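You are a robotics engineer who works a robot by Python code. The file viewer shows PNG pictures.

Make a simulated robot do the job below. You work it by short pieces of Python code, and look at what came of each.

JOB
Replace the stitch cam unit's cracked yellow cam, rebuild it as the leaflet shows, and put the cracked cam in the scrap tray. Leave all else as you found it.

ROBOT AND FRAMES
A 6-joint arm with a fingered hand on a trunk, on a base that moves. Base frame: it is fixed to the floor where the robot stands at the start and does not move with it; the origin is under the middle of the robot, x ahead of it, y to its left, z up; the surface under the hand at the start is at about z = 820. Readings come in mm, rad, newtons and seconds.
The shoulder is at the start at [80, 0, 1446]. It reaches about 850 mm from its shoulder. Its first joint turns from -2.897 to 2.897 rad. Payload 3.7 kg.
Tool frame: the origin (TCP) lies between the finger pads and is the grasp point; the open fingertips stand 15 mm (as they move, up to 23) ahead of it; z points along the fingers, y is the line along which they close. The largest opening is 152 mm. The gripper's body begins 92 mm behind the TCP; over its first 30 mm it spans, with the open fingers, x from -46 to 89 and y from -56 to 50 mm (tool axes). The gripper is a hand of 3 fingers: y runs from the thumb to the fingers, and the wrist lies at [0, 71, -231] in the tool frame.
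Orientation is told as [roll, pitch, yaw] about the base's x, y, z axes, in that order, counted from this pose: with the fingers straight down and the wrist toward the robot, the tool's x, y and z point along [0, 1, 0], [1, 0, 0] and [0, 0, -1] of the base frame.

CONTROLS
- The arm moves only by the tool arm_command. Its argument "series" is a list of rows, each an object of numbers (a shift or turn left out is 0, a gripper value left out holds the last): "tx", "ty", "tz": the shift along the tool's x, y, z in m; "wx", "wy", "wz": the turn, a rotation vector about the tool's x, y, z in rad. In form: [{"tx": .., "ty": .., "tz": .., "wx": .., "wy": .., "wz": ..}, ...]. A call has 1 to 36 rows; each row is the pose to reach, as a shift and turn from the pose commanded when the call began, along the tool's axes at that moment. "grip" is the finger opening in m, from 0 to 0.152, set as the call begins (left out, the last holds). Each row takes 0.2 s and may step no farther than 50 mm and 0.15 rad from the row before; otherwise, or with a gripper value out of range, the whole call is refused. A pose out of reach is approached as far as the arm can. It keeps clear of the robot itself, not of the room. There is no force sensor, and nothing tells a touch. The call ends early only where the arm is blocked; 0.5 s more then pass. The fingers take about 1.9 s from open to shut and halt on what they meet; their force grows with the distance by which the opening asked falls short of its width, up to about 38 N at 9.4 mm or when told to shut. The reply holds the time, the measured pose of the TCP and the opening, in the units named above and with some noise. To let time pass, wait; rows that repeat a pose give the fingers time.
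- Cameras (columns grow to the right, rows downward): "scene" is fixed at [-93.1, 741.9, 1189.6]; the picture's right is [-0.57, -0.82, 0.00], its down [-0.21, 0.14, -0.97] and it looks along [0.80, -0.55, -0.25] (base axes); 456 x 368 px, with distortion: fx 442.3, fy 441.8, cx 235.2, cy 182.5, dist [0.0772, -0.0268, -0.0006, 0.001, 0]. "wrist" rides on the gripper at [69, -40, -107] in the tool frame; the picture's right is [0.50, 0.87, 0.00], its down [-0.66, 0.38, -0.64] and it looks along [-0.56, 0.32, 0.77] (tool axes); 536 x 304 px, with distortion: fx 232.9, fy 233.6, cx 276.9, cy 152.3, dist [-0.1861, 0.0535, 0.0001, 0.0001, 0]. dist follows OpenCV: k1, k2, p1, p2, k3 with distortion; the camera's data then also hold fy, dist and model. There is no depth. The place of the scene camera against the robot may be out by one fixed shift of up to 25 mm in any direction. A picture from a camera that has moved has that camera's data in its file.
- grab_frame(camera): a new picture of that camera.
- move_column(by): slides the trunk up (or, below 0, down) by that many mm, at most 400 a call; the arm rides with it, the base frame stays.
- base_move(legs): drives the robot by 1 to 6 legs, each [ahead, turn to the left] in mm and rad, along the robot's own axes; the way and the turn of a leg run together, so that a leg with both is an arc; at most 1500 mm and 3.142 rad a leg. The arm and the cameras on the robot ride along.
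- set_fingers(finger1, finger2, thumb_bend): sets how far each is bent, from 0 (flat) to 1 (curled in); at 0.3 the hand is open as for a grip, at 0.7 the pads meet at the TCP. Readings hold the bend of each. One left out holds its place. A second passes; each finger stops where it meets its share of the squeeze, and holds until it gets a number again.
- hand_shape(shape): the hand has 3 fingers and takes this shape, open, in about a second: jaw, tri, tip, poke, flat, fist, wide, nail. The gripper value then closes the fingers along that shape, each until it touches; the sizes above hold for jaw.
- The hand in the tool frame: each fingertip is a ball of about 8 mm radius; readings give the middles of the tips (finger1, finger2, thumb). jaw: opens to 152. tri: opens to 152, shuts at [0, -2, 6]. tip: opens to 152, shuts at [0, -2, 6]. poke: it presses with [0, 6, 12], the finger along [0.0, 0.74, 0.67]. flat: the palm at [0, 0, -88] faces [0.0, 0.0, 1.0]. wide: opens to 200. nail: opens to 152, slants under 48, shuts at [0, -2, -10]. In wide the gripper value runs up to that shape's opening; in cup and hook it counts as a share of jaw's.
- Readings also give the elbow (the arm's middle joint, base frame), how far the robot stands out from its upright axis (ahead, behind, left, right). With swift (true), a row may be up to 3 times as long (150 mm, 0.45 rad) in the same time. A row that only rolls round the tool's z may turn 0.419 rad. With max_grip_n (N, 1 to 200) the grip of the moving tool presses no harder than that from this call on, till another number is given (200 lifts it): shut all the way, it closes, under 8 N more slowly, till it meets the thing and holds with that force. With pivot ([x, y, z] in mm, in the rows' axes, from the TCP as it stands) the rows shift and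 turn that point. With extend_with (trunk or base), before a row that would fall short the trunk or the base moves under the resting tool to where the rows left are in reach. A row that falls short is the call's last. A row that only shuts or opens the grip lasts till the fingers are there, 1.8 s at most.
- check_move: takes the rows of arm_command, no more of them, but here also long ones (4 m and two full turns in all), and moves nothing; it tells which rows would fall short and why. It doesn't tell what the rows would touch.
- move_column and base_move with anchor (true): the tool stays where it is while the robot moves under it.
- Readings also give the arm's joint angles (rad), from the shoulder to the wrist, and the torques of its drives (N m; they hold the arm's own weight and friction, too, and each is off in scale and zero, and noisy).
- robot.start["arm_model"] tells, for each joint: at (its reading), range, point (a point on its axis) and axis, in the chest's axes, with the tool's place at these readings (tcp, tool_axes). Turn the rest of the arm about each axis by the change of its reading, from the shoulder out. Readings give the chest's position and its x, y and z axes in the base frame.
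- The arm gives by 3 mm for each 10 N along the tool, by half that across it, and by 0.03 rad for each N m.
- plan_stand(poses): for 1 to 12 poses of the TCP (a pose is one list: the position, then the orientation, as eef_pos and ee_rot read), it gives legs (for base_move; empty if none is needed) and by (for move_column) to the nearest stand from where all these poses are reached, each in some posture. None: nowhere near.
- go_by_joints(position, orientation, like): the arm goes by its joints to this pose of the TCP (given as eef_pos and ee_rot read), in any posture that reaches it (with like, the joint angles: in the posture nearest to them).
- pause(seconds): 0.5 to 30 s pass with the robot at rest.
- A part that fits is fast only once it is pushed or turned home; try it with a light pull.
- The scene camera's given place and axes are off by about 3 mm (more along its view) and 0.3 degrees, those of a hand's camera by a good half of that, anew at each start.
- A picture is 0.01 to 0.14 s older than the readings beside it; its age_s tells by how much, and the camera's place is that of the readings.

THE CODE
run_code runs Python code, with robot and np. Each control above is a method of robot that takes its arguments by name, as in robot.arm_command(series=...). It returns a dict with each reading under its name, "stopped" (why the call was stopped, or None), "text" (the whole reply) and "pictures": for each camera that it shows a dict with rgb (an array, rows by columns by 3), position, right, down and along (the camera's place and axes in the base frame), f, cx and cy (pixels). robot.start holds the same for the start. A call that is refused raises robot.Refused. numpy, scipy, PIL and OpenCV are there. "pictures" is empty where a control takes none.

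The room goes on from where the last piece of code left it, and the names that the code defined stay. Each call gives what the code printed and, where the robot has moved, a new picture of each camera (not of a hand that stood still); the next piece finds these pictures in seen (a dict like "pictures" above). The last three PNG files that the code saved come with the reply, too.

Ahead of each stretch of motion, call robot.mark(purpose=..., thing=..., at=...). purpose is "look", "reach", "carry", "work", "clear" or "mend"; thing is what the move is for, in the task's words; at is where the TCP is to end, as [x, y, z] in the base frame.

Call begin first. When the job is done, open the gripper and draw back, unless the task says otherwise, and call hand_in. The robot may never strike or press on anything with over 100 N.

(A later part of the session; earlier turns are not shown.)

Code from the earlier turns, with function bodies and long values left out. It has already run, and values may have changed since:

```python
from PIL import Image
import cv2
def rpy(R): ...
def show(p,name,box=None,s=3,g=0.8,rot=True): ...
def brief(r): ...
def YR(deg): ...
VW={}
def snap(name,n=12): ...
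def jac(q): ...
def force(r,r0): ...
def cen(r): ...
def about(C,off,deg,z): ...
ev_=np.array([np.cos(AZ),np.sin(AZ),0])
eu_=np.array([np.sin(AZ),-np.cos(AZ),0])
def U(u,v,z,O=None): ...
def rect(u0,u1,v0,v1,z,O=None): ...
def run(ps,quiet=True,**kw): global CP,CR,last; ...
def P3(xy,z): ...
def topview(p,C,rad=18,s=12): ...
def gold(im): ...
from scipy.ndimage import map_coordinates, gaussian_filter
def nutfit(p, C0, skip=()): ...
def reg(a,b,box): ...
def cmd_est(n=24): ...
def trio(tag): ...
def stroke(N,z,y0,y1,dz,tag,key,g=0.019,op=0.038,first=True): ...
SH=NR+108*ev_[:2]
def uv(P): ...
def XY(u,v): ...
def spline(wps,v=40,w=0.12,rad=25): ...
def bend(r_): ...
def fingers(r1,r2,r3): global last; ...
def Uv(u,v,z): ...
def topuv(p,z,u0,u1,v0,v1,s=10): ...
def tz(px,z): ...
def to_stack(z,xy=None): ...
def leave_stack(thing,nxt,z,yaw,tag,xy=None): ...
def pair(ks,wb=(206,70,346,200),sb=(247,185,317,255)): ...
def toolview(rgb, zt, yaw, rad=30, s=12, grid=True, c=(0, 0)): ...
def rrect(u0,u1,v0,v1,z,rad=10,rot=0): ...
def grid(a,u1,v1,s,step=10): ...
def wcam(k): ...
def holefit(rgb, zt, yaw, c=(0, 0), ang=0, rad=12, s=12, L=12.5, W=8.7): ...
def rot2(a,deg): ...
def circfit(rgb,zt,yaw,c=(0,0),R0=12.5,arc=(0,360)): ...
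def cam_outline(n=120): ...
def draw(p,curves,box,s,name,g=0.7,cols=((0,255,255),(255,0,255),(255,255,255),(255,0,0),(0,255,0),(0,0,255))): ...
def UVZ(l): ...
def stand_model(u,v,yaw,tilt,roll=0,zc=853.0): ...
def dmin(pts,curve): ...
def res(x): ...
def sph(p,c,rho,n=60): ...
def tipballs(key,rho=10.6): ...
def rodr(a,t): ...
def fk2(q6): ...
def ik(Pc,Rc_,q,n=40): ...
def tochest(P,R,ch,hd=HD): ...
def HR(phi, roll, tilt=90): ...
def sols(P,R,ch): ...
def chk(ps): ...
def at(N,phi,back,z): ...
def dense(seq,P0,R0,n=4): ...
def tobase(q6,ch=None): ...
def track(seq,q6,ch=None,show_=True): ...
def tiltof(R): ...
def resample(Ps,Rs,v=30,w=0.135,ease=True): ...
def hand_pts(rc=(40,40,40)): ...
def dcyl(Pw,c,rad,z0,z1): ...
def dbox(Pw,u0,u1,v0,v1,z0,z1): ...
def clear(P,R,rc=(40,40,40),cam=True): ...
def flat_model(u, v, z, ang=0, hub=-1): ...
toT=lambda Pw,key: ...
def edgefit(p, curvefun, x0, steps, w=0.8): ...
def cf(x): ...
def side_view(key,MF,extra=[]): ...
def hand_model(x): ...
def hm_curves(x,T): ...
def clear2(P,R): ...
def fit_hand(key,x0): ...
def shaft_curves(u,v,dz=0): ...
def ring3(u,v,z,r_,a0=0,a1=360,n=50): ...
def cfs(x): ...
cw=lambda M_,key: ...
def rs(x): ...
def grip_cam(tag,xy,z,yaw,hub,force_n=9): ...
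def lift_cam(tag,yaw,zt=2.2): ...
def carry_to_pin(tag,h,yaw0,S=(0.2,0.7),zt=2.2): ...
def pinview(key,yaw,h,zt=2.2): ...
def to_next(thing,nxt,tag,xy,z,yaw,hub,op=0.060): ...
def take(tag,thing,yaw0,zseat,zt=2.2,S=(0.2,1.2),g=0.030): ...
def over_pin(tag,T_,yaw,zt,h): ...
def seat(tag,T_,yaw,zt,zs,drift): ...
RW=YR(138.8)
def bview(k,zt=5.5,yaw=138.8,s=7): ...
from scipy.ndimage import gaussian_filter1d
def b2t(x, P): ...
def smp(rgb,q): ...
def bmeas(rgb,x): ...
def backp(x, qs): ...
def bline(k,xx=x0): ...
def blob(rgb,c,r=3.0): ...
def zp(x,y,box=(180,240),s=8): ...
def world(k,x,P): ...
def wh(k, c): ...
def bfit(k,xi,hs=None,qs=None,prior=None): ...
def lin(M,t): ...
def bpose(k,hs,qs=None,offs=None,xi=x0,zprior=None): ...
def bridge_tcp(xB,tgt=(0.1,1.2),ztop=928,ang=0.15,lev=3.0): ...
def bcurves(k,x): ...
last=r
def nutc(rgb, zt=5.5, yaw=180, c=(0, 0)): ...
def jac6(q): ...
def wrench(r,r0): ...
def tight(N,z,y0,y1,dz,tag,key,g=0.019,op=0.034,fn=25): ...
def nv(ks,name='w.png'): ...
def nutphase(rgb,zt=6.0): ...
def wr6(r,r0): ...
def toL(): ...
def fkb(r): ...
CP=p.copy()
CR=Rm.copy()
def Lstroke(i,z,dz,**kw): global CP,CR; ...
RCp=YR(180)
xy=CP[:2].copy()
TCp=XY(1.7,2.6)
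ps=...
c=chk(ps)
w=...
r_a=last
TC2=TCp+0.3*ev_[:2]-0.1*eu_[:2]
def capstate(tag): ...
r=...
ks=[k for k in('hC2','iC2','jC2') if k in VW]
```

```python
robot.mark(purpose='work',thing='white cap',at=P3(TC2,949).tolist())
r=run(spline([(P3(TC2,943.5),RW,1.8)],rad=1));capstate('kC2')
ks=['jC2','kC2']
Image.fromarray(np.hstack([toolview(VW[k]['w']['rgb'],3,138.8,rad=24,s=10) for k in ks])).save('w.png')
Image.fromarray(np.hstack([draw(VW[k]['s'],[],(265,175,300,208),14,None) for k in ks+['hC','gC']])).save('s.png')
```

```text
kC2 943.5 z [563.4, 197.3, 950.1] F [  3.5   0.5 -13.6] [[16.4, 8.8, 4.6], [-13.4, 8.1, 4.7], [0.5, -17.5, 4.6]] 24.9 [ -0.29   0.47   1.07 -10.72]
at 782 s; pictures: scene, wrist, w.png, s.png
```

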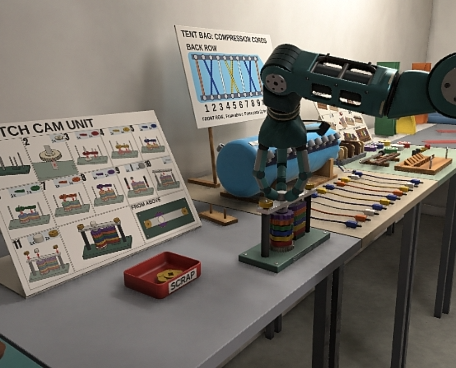

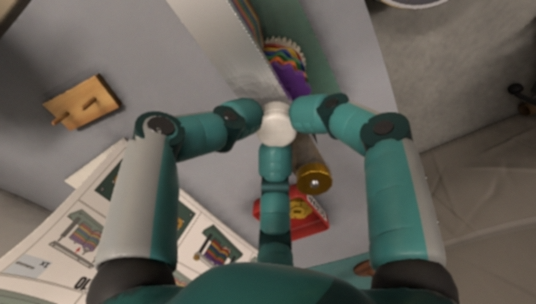

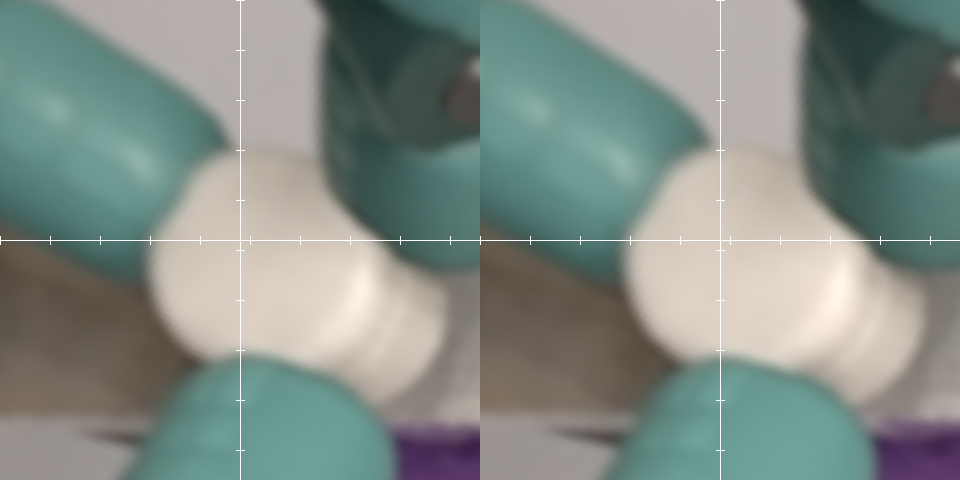

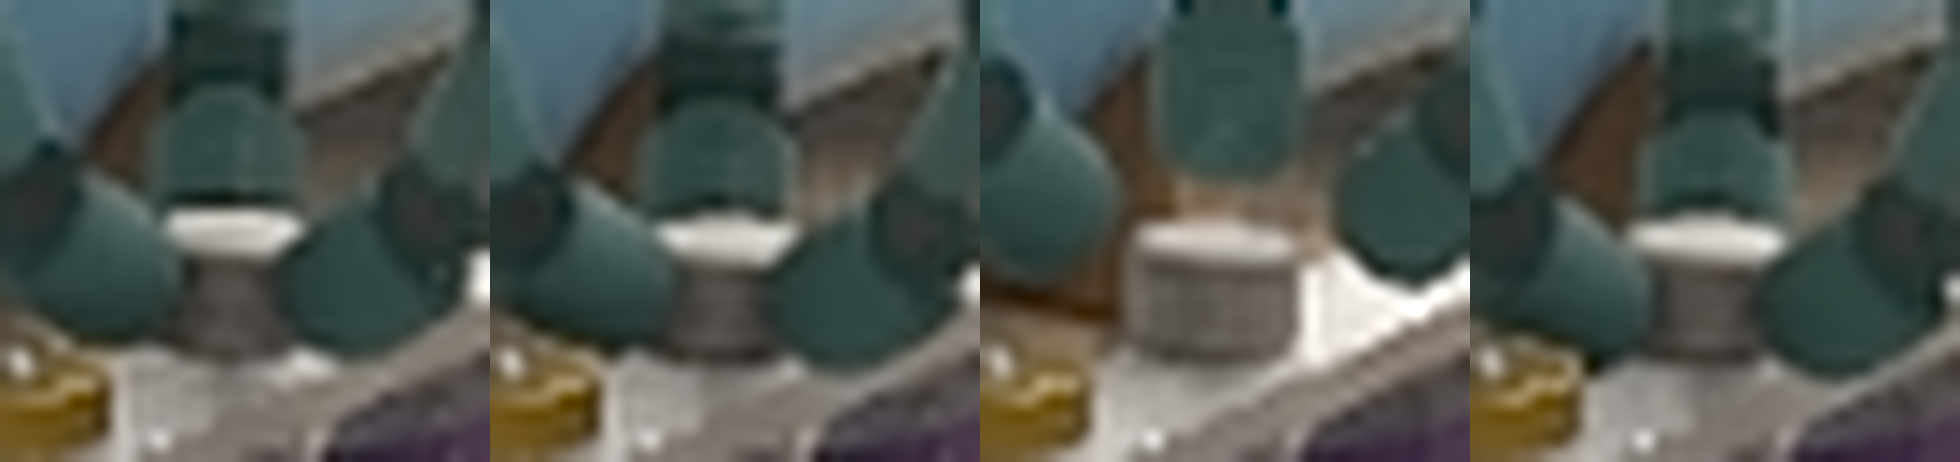

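```python
def capz(rgb):
    lum=rgb.sum(2).astype(float);yy=np.arange(188,204,0.05)
    v=np.mean([map_coordinates(lum,[yy,x+0*yy],order=3) for x in(280.5,281.2,282)],0);g=np.gradient(gaussian_filter1d(v,4))
    a=(yy>191)&(yy<195.5);b=(yy>198.5)&(yy<202.5);c=(yy<192)
    return yy[c][np.argmax(g[c])].round(2),yy[a][np.argmin(g[a])].round(2),yy[b][np.argmax(g[b])].round(2)
for k in('hR','hL','hC','gC','jC2','kC2'): print(k,capz(VW[k]['s']['rgb']))
```

```text
hR (np.float64(190.3), np.float64(193.35), np.float64(202.35))
hL (np.float64(191.95), np.float64(193.35), np.float64(200.7))
hC (np.float64(190.35), np.float64(192.8), np.float64(200.7))
gC (np.float64(190.1), np.float64(192.65), np.float64(200.7))
jC2 (np.float64(189.5), np.float64(192.55), np.float64(200.55))
kC2 (np.float64(190.1), np.float64(192.95), np.float64(200.75))
at 782 s; pictures: none, as the robot has not moved
```

```python
r=run([(P3(TC2,942),RW),(P3(TC2,940.5),RW)]);capstate('lC2');print(capz(VW['lC2']['s']['rgb']))
r=run(spline([(P3(TC2,949.5),RW,3)],rad=1));capstate('mC2');print(capz(VW['mC2']['s']['rgb']),(fkb(r)[0]-CP).round(1))
```

```text
lC2 940.5 z [563.4, 197.3, 949.6] F [  6.6  -0.3 -21.2] [[16.4, 8.8, 4.6], [-13.4, 8.1, 4.7], [0.5, -17.5, 4.6]] 25.8 [ -0.13   0.87   1.09 -13.06]
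(np.float64(190.15), np.float64(192.95), np.float64(200.75))
mC2 949.5 z [563.3, 197.2, 950.6] F [ 1.5  0.1 -2.8] [[15.7, 8.4, 3.7], [-13.4, 8.1, 4.7], [0.5, -17.5, 4.6]] 25.7 [-0.27  0.44  1.06 -3.9 ]
(np.float64(190.1), np.float64(192.9), np.float64(200.75)) [-0.9 -0.2 -0.3]
at 784 s; pictures: scene, wrist
```

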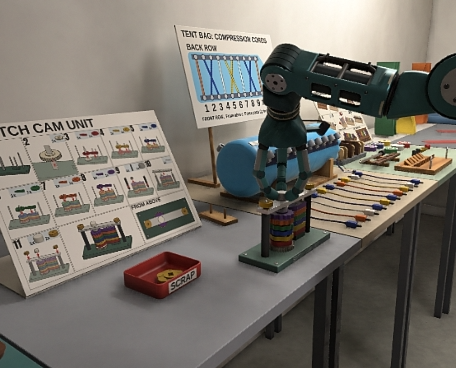

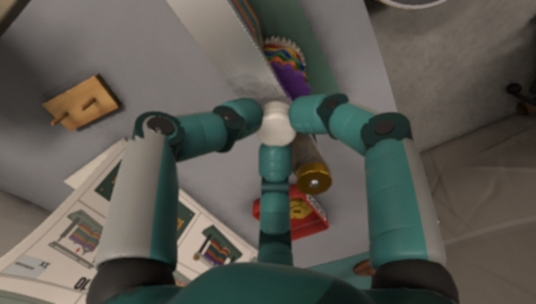

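```python
r=run([(P3(TC2,951.2),RW),(P3(TC2,952.7),RW)]);capstate('nC2');print(capz(VW['nC2']['s']['rgb']),(fkb(r)[0]-CP).round(1),force(VW['gC']['r'],VW['hC']['r']))
Image.fromarray(np.hstack([draw(VW[k]['s'],[],(265,175,300,208),14,None) for k in ['mC2','nC2','gC']])).save('s.png')
```

```text
nC2 952.7 z [564.1, 197.3, 949.9] F [-0.   2.2  8. ] [[16.1, 8.7, 4.0], [-13.4, 8.1, 4.7], [0.5, -17.5, 4.6]] 25.5 [-0.05  0.09  1.03 -0.05]
(np.float64(190.1), np.float64(192.85), np.float64(200.75)) [-0.5  1.7 -3.2] [ 0.04 -0.24  7.62]
at 785 s; pictures: scene, wrist, s.png
```

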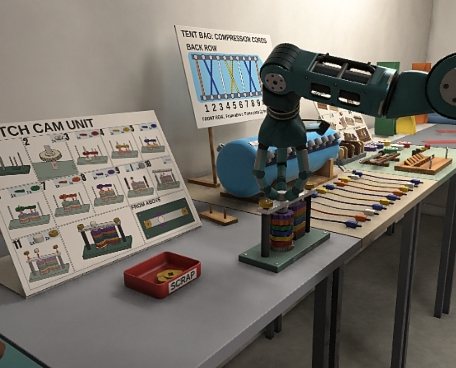

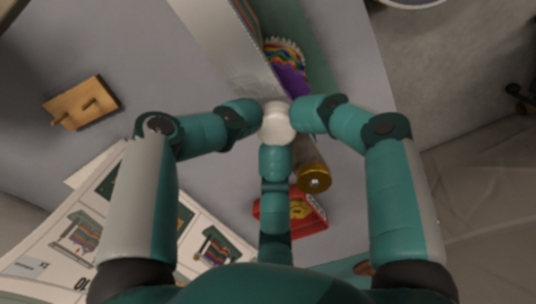

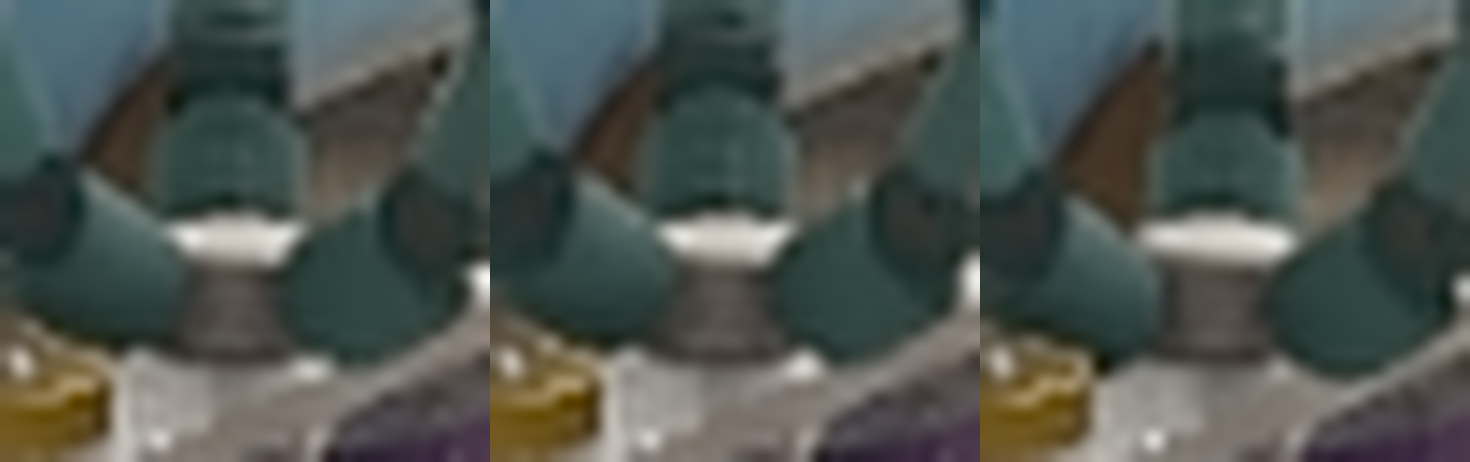

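```python
END=P3(XY(-70,-25),1060)
sv=(CP.copy(),CR.copy());CP=P3(TC2,975)
ps2=spline([(P3(TC2,1005),RW,22),(END,YR(146),28)]);CP,CR=sv
ps1=[(P3(TC2,950.5),RW),(P3(TC2,950.5),RW)]+spline([(P3(TC2,958),RW,5),(P3(TC2,975),RW,14)])
c=chk(ps1+ps2);print(c)
if not c:
    robot.mark(purpose='clear',thing='white cap',at=END.tolist())
    run(ps1,grip=0.036);snap('lvC2',6)
    r=run(ps2,grip=0.08,max_grip_n=200);brief(r)
    w,s_=snap('end',16)
    s0=robot.start['pictures']['scene']
    print(capz(s_['rgb']),capz(VW['hR']['s']['rgb']))
    Image.fromarray(np.hstack([draw(p,[],(232,175,337,278),8,None) for p in(s0,s_)])).save('s.png')
    show(w,'w.png',None,3)
```

```text
None
t 787.9 stop None eef [503.4, 146.9, 1060.2] err [-1.34 -0.39  0.2 ] rot [0.002, 0.003, 2.547] w 79.6 
  tips [[41.3, 23.9, 6.5], [-41.7, 23.9, 5.3], [-0.4, -48.9, 6.2]] 
  tq [-0.37, 12.03, 0.3, 5.15, -0.24, 0.38, -0.14] q [-0.201, 0.18, 0.0, 2.121, -0.644, -1.868, -2.377]
(np.float64(190.2), np.float64(192.65), np.float64(200.75)) (np.float64(190.3), np.float64(193.35), np.float64(202.35))
at 788 s; pictures: scene, wrist, s.png, w.png
```

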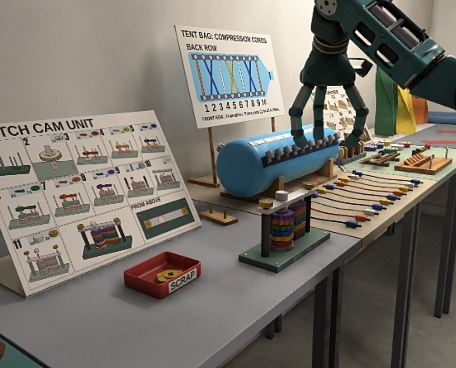

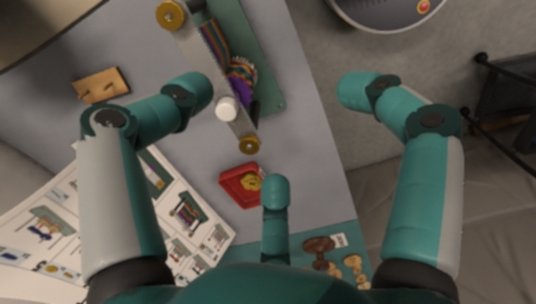

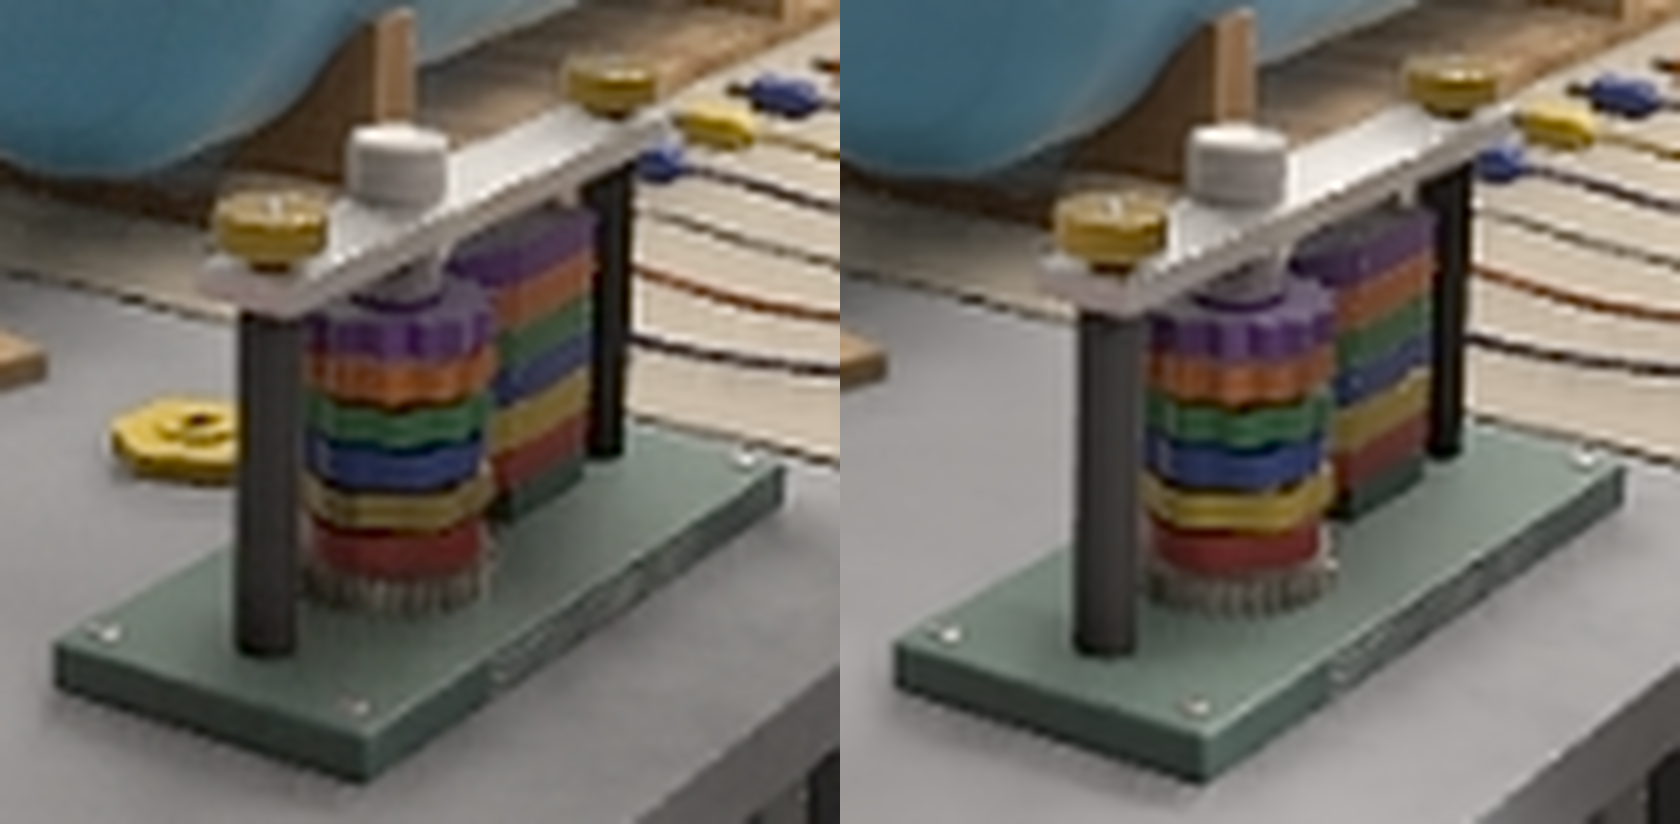

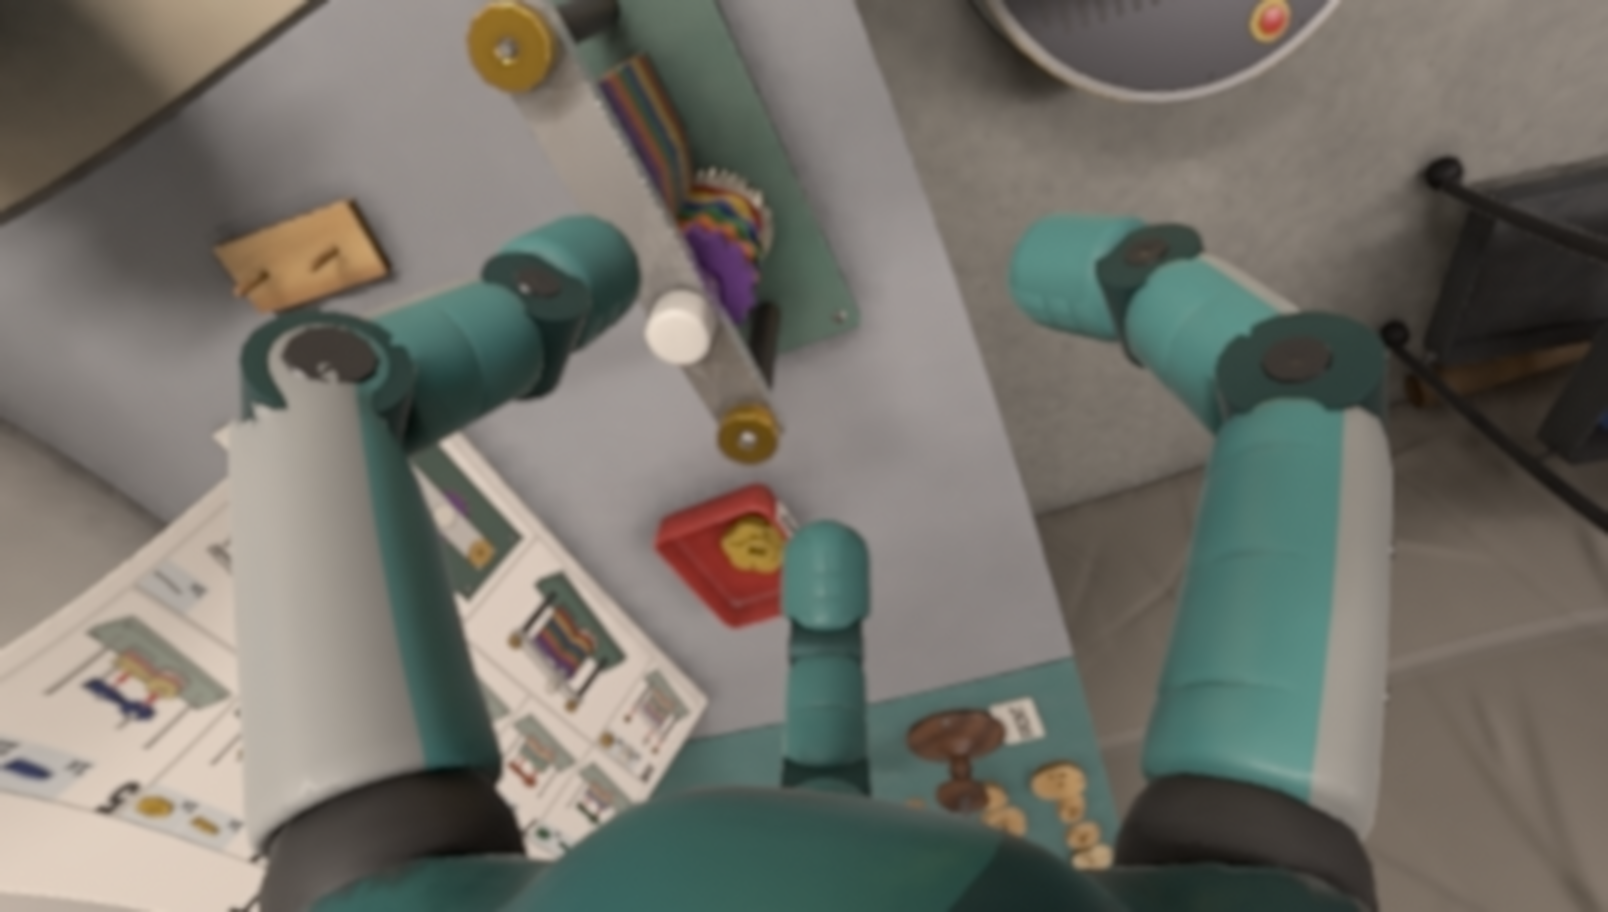

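```python
A=s0['rgb'].astype(float);B=s_['rgb'].astype(float)
B2=B*(A.mean((0,1))/B.mean((0,1)))
D=np.abs(cv2.GaussianBlur(A,(0,0),0.8)-cv2.GaussianBlur(B2,(0,0),0.8)).max(2)
im=np.hstack([A,B,np.repeat(np.clip(D*5,0,255)[...,None],3,2)])
Image.fromarray(cv2.resize(im.clip(0,255).astype(np.uint8),None,fx=1.45,fy=1.45,interpolation=cv2.INTER_CUBIC)).save('s.png')
for nm,bx in(('tray',(120,248,204,302)),('peg stand',(196,205,240,228)),('base',(236,245,300,275)),('leaflet',(10,120,170,270)),('left nut',(257,197,275,210)),('right nut',(301,180,316,191)),('cap',(274,189,290,203))): print(nm,reg(A,B,bx)[:2].round(2))
```

```text
tray [0.   0.01]
peg stand [-0.03 -0.02]
base [-0.26 -0.2 ]
leaflet [0. 0.]
left nut [0.06 0.03]
right nut [-0.03 -0.04]
cap [ 0.01 -0.04]
at 788 s; pictures: s.png
```

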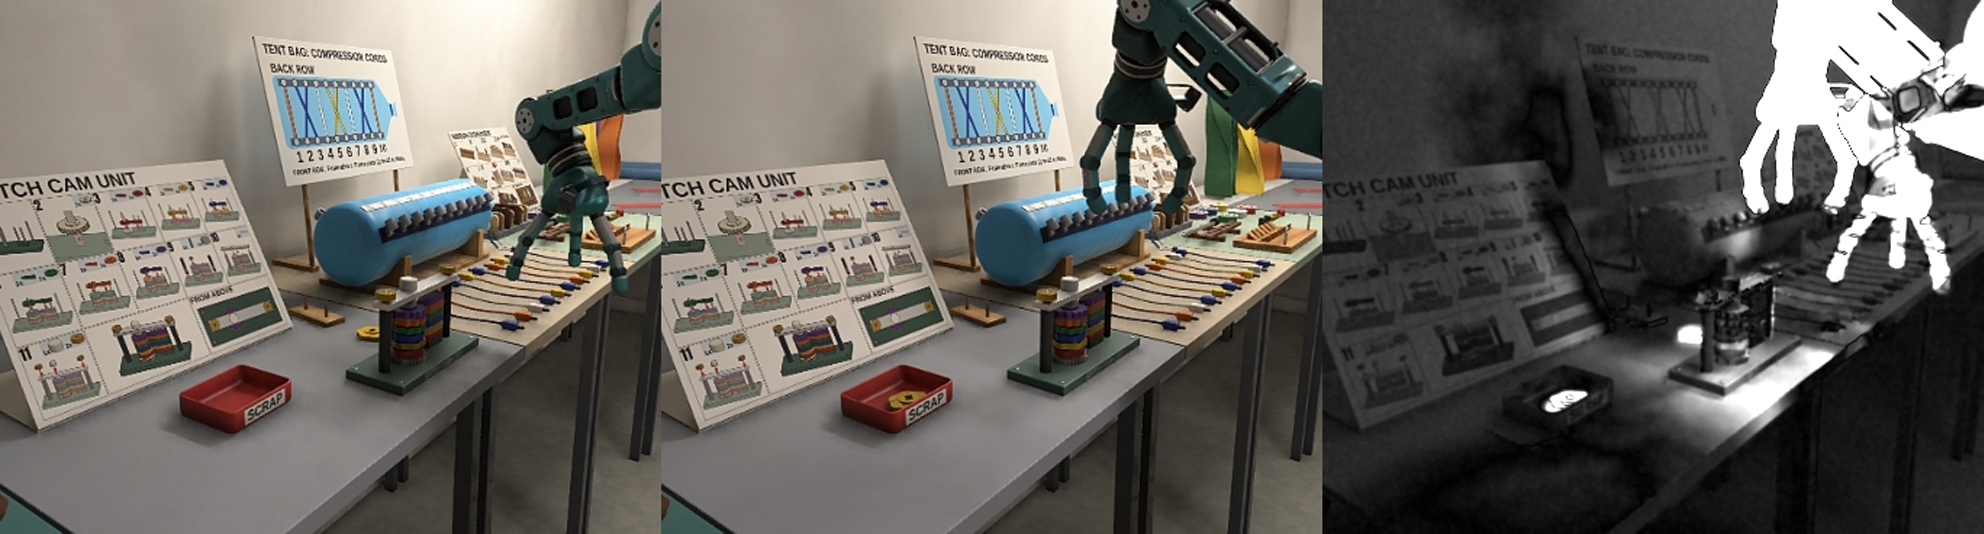

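Request:
hand_in()

```text
Handed in.
```

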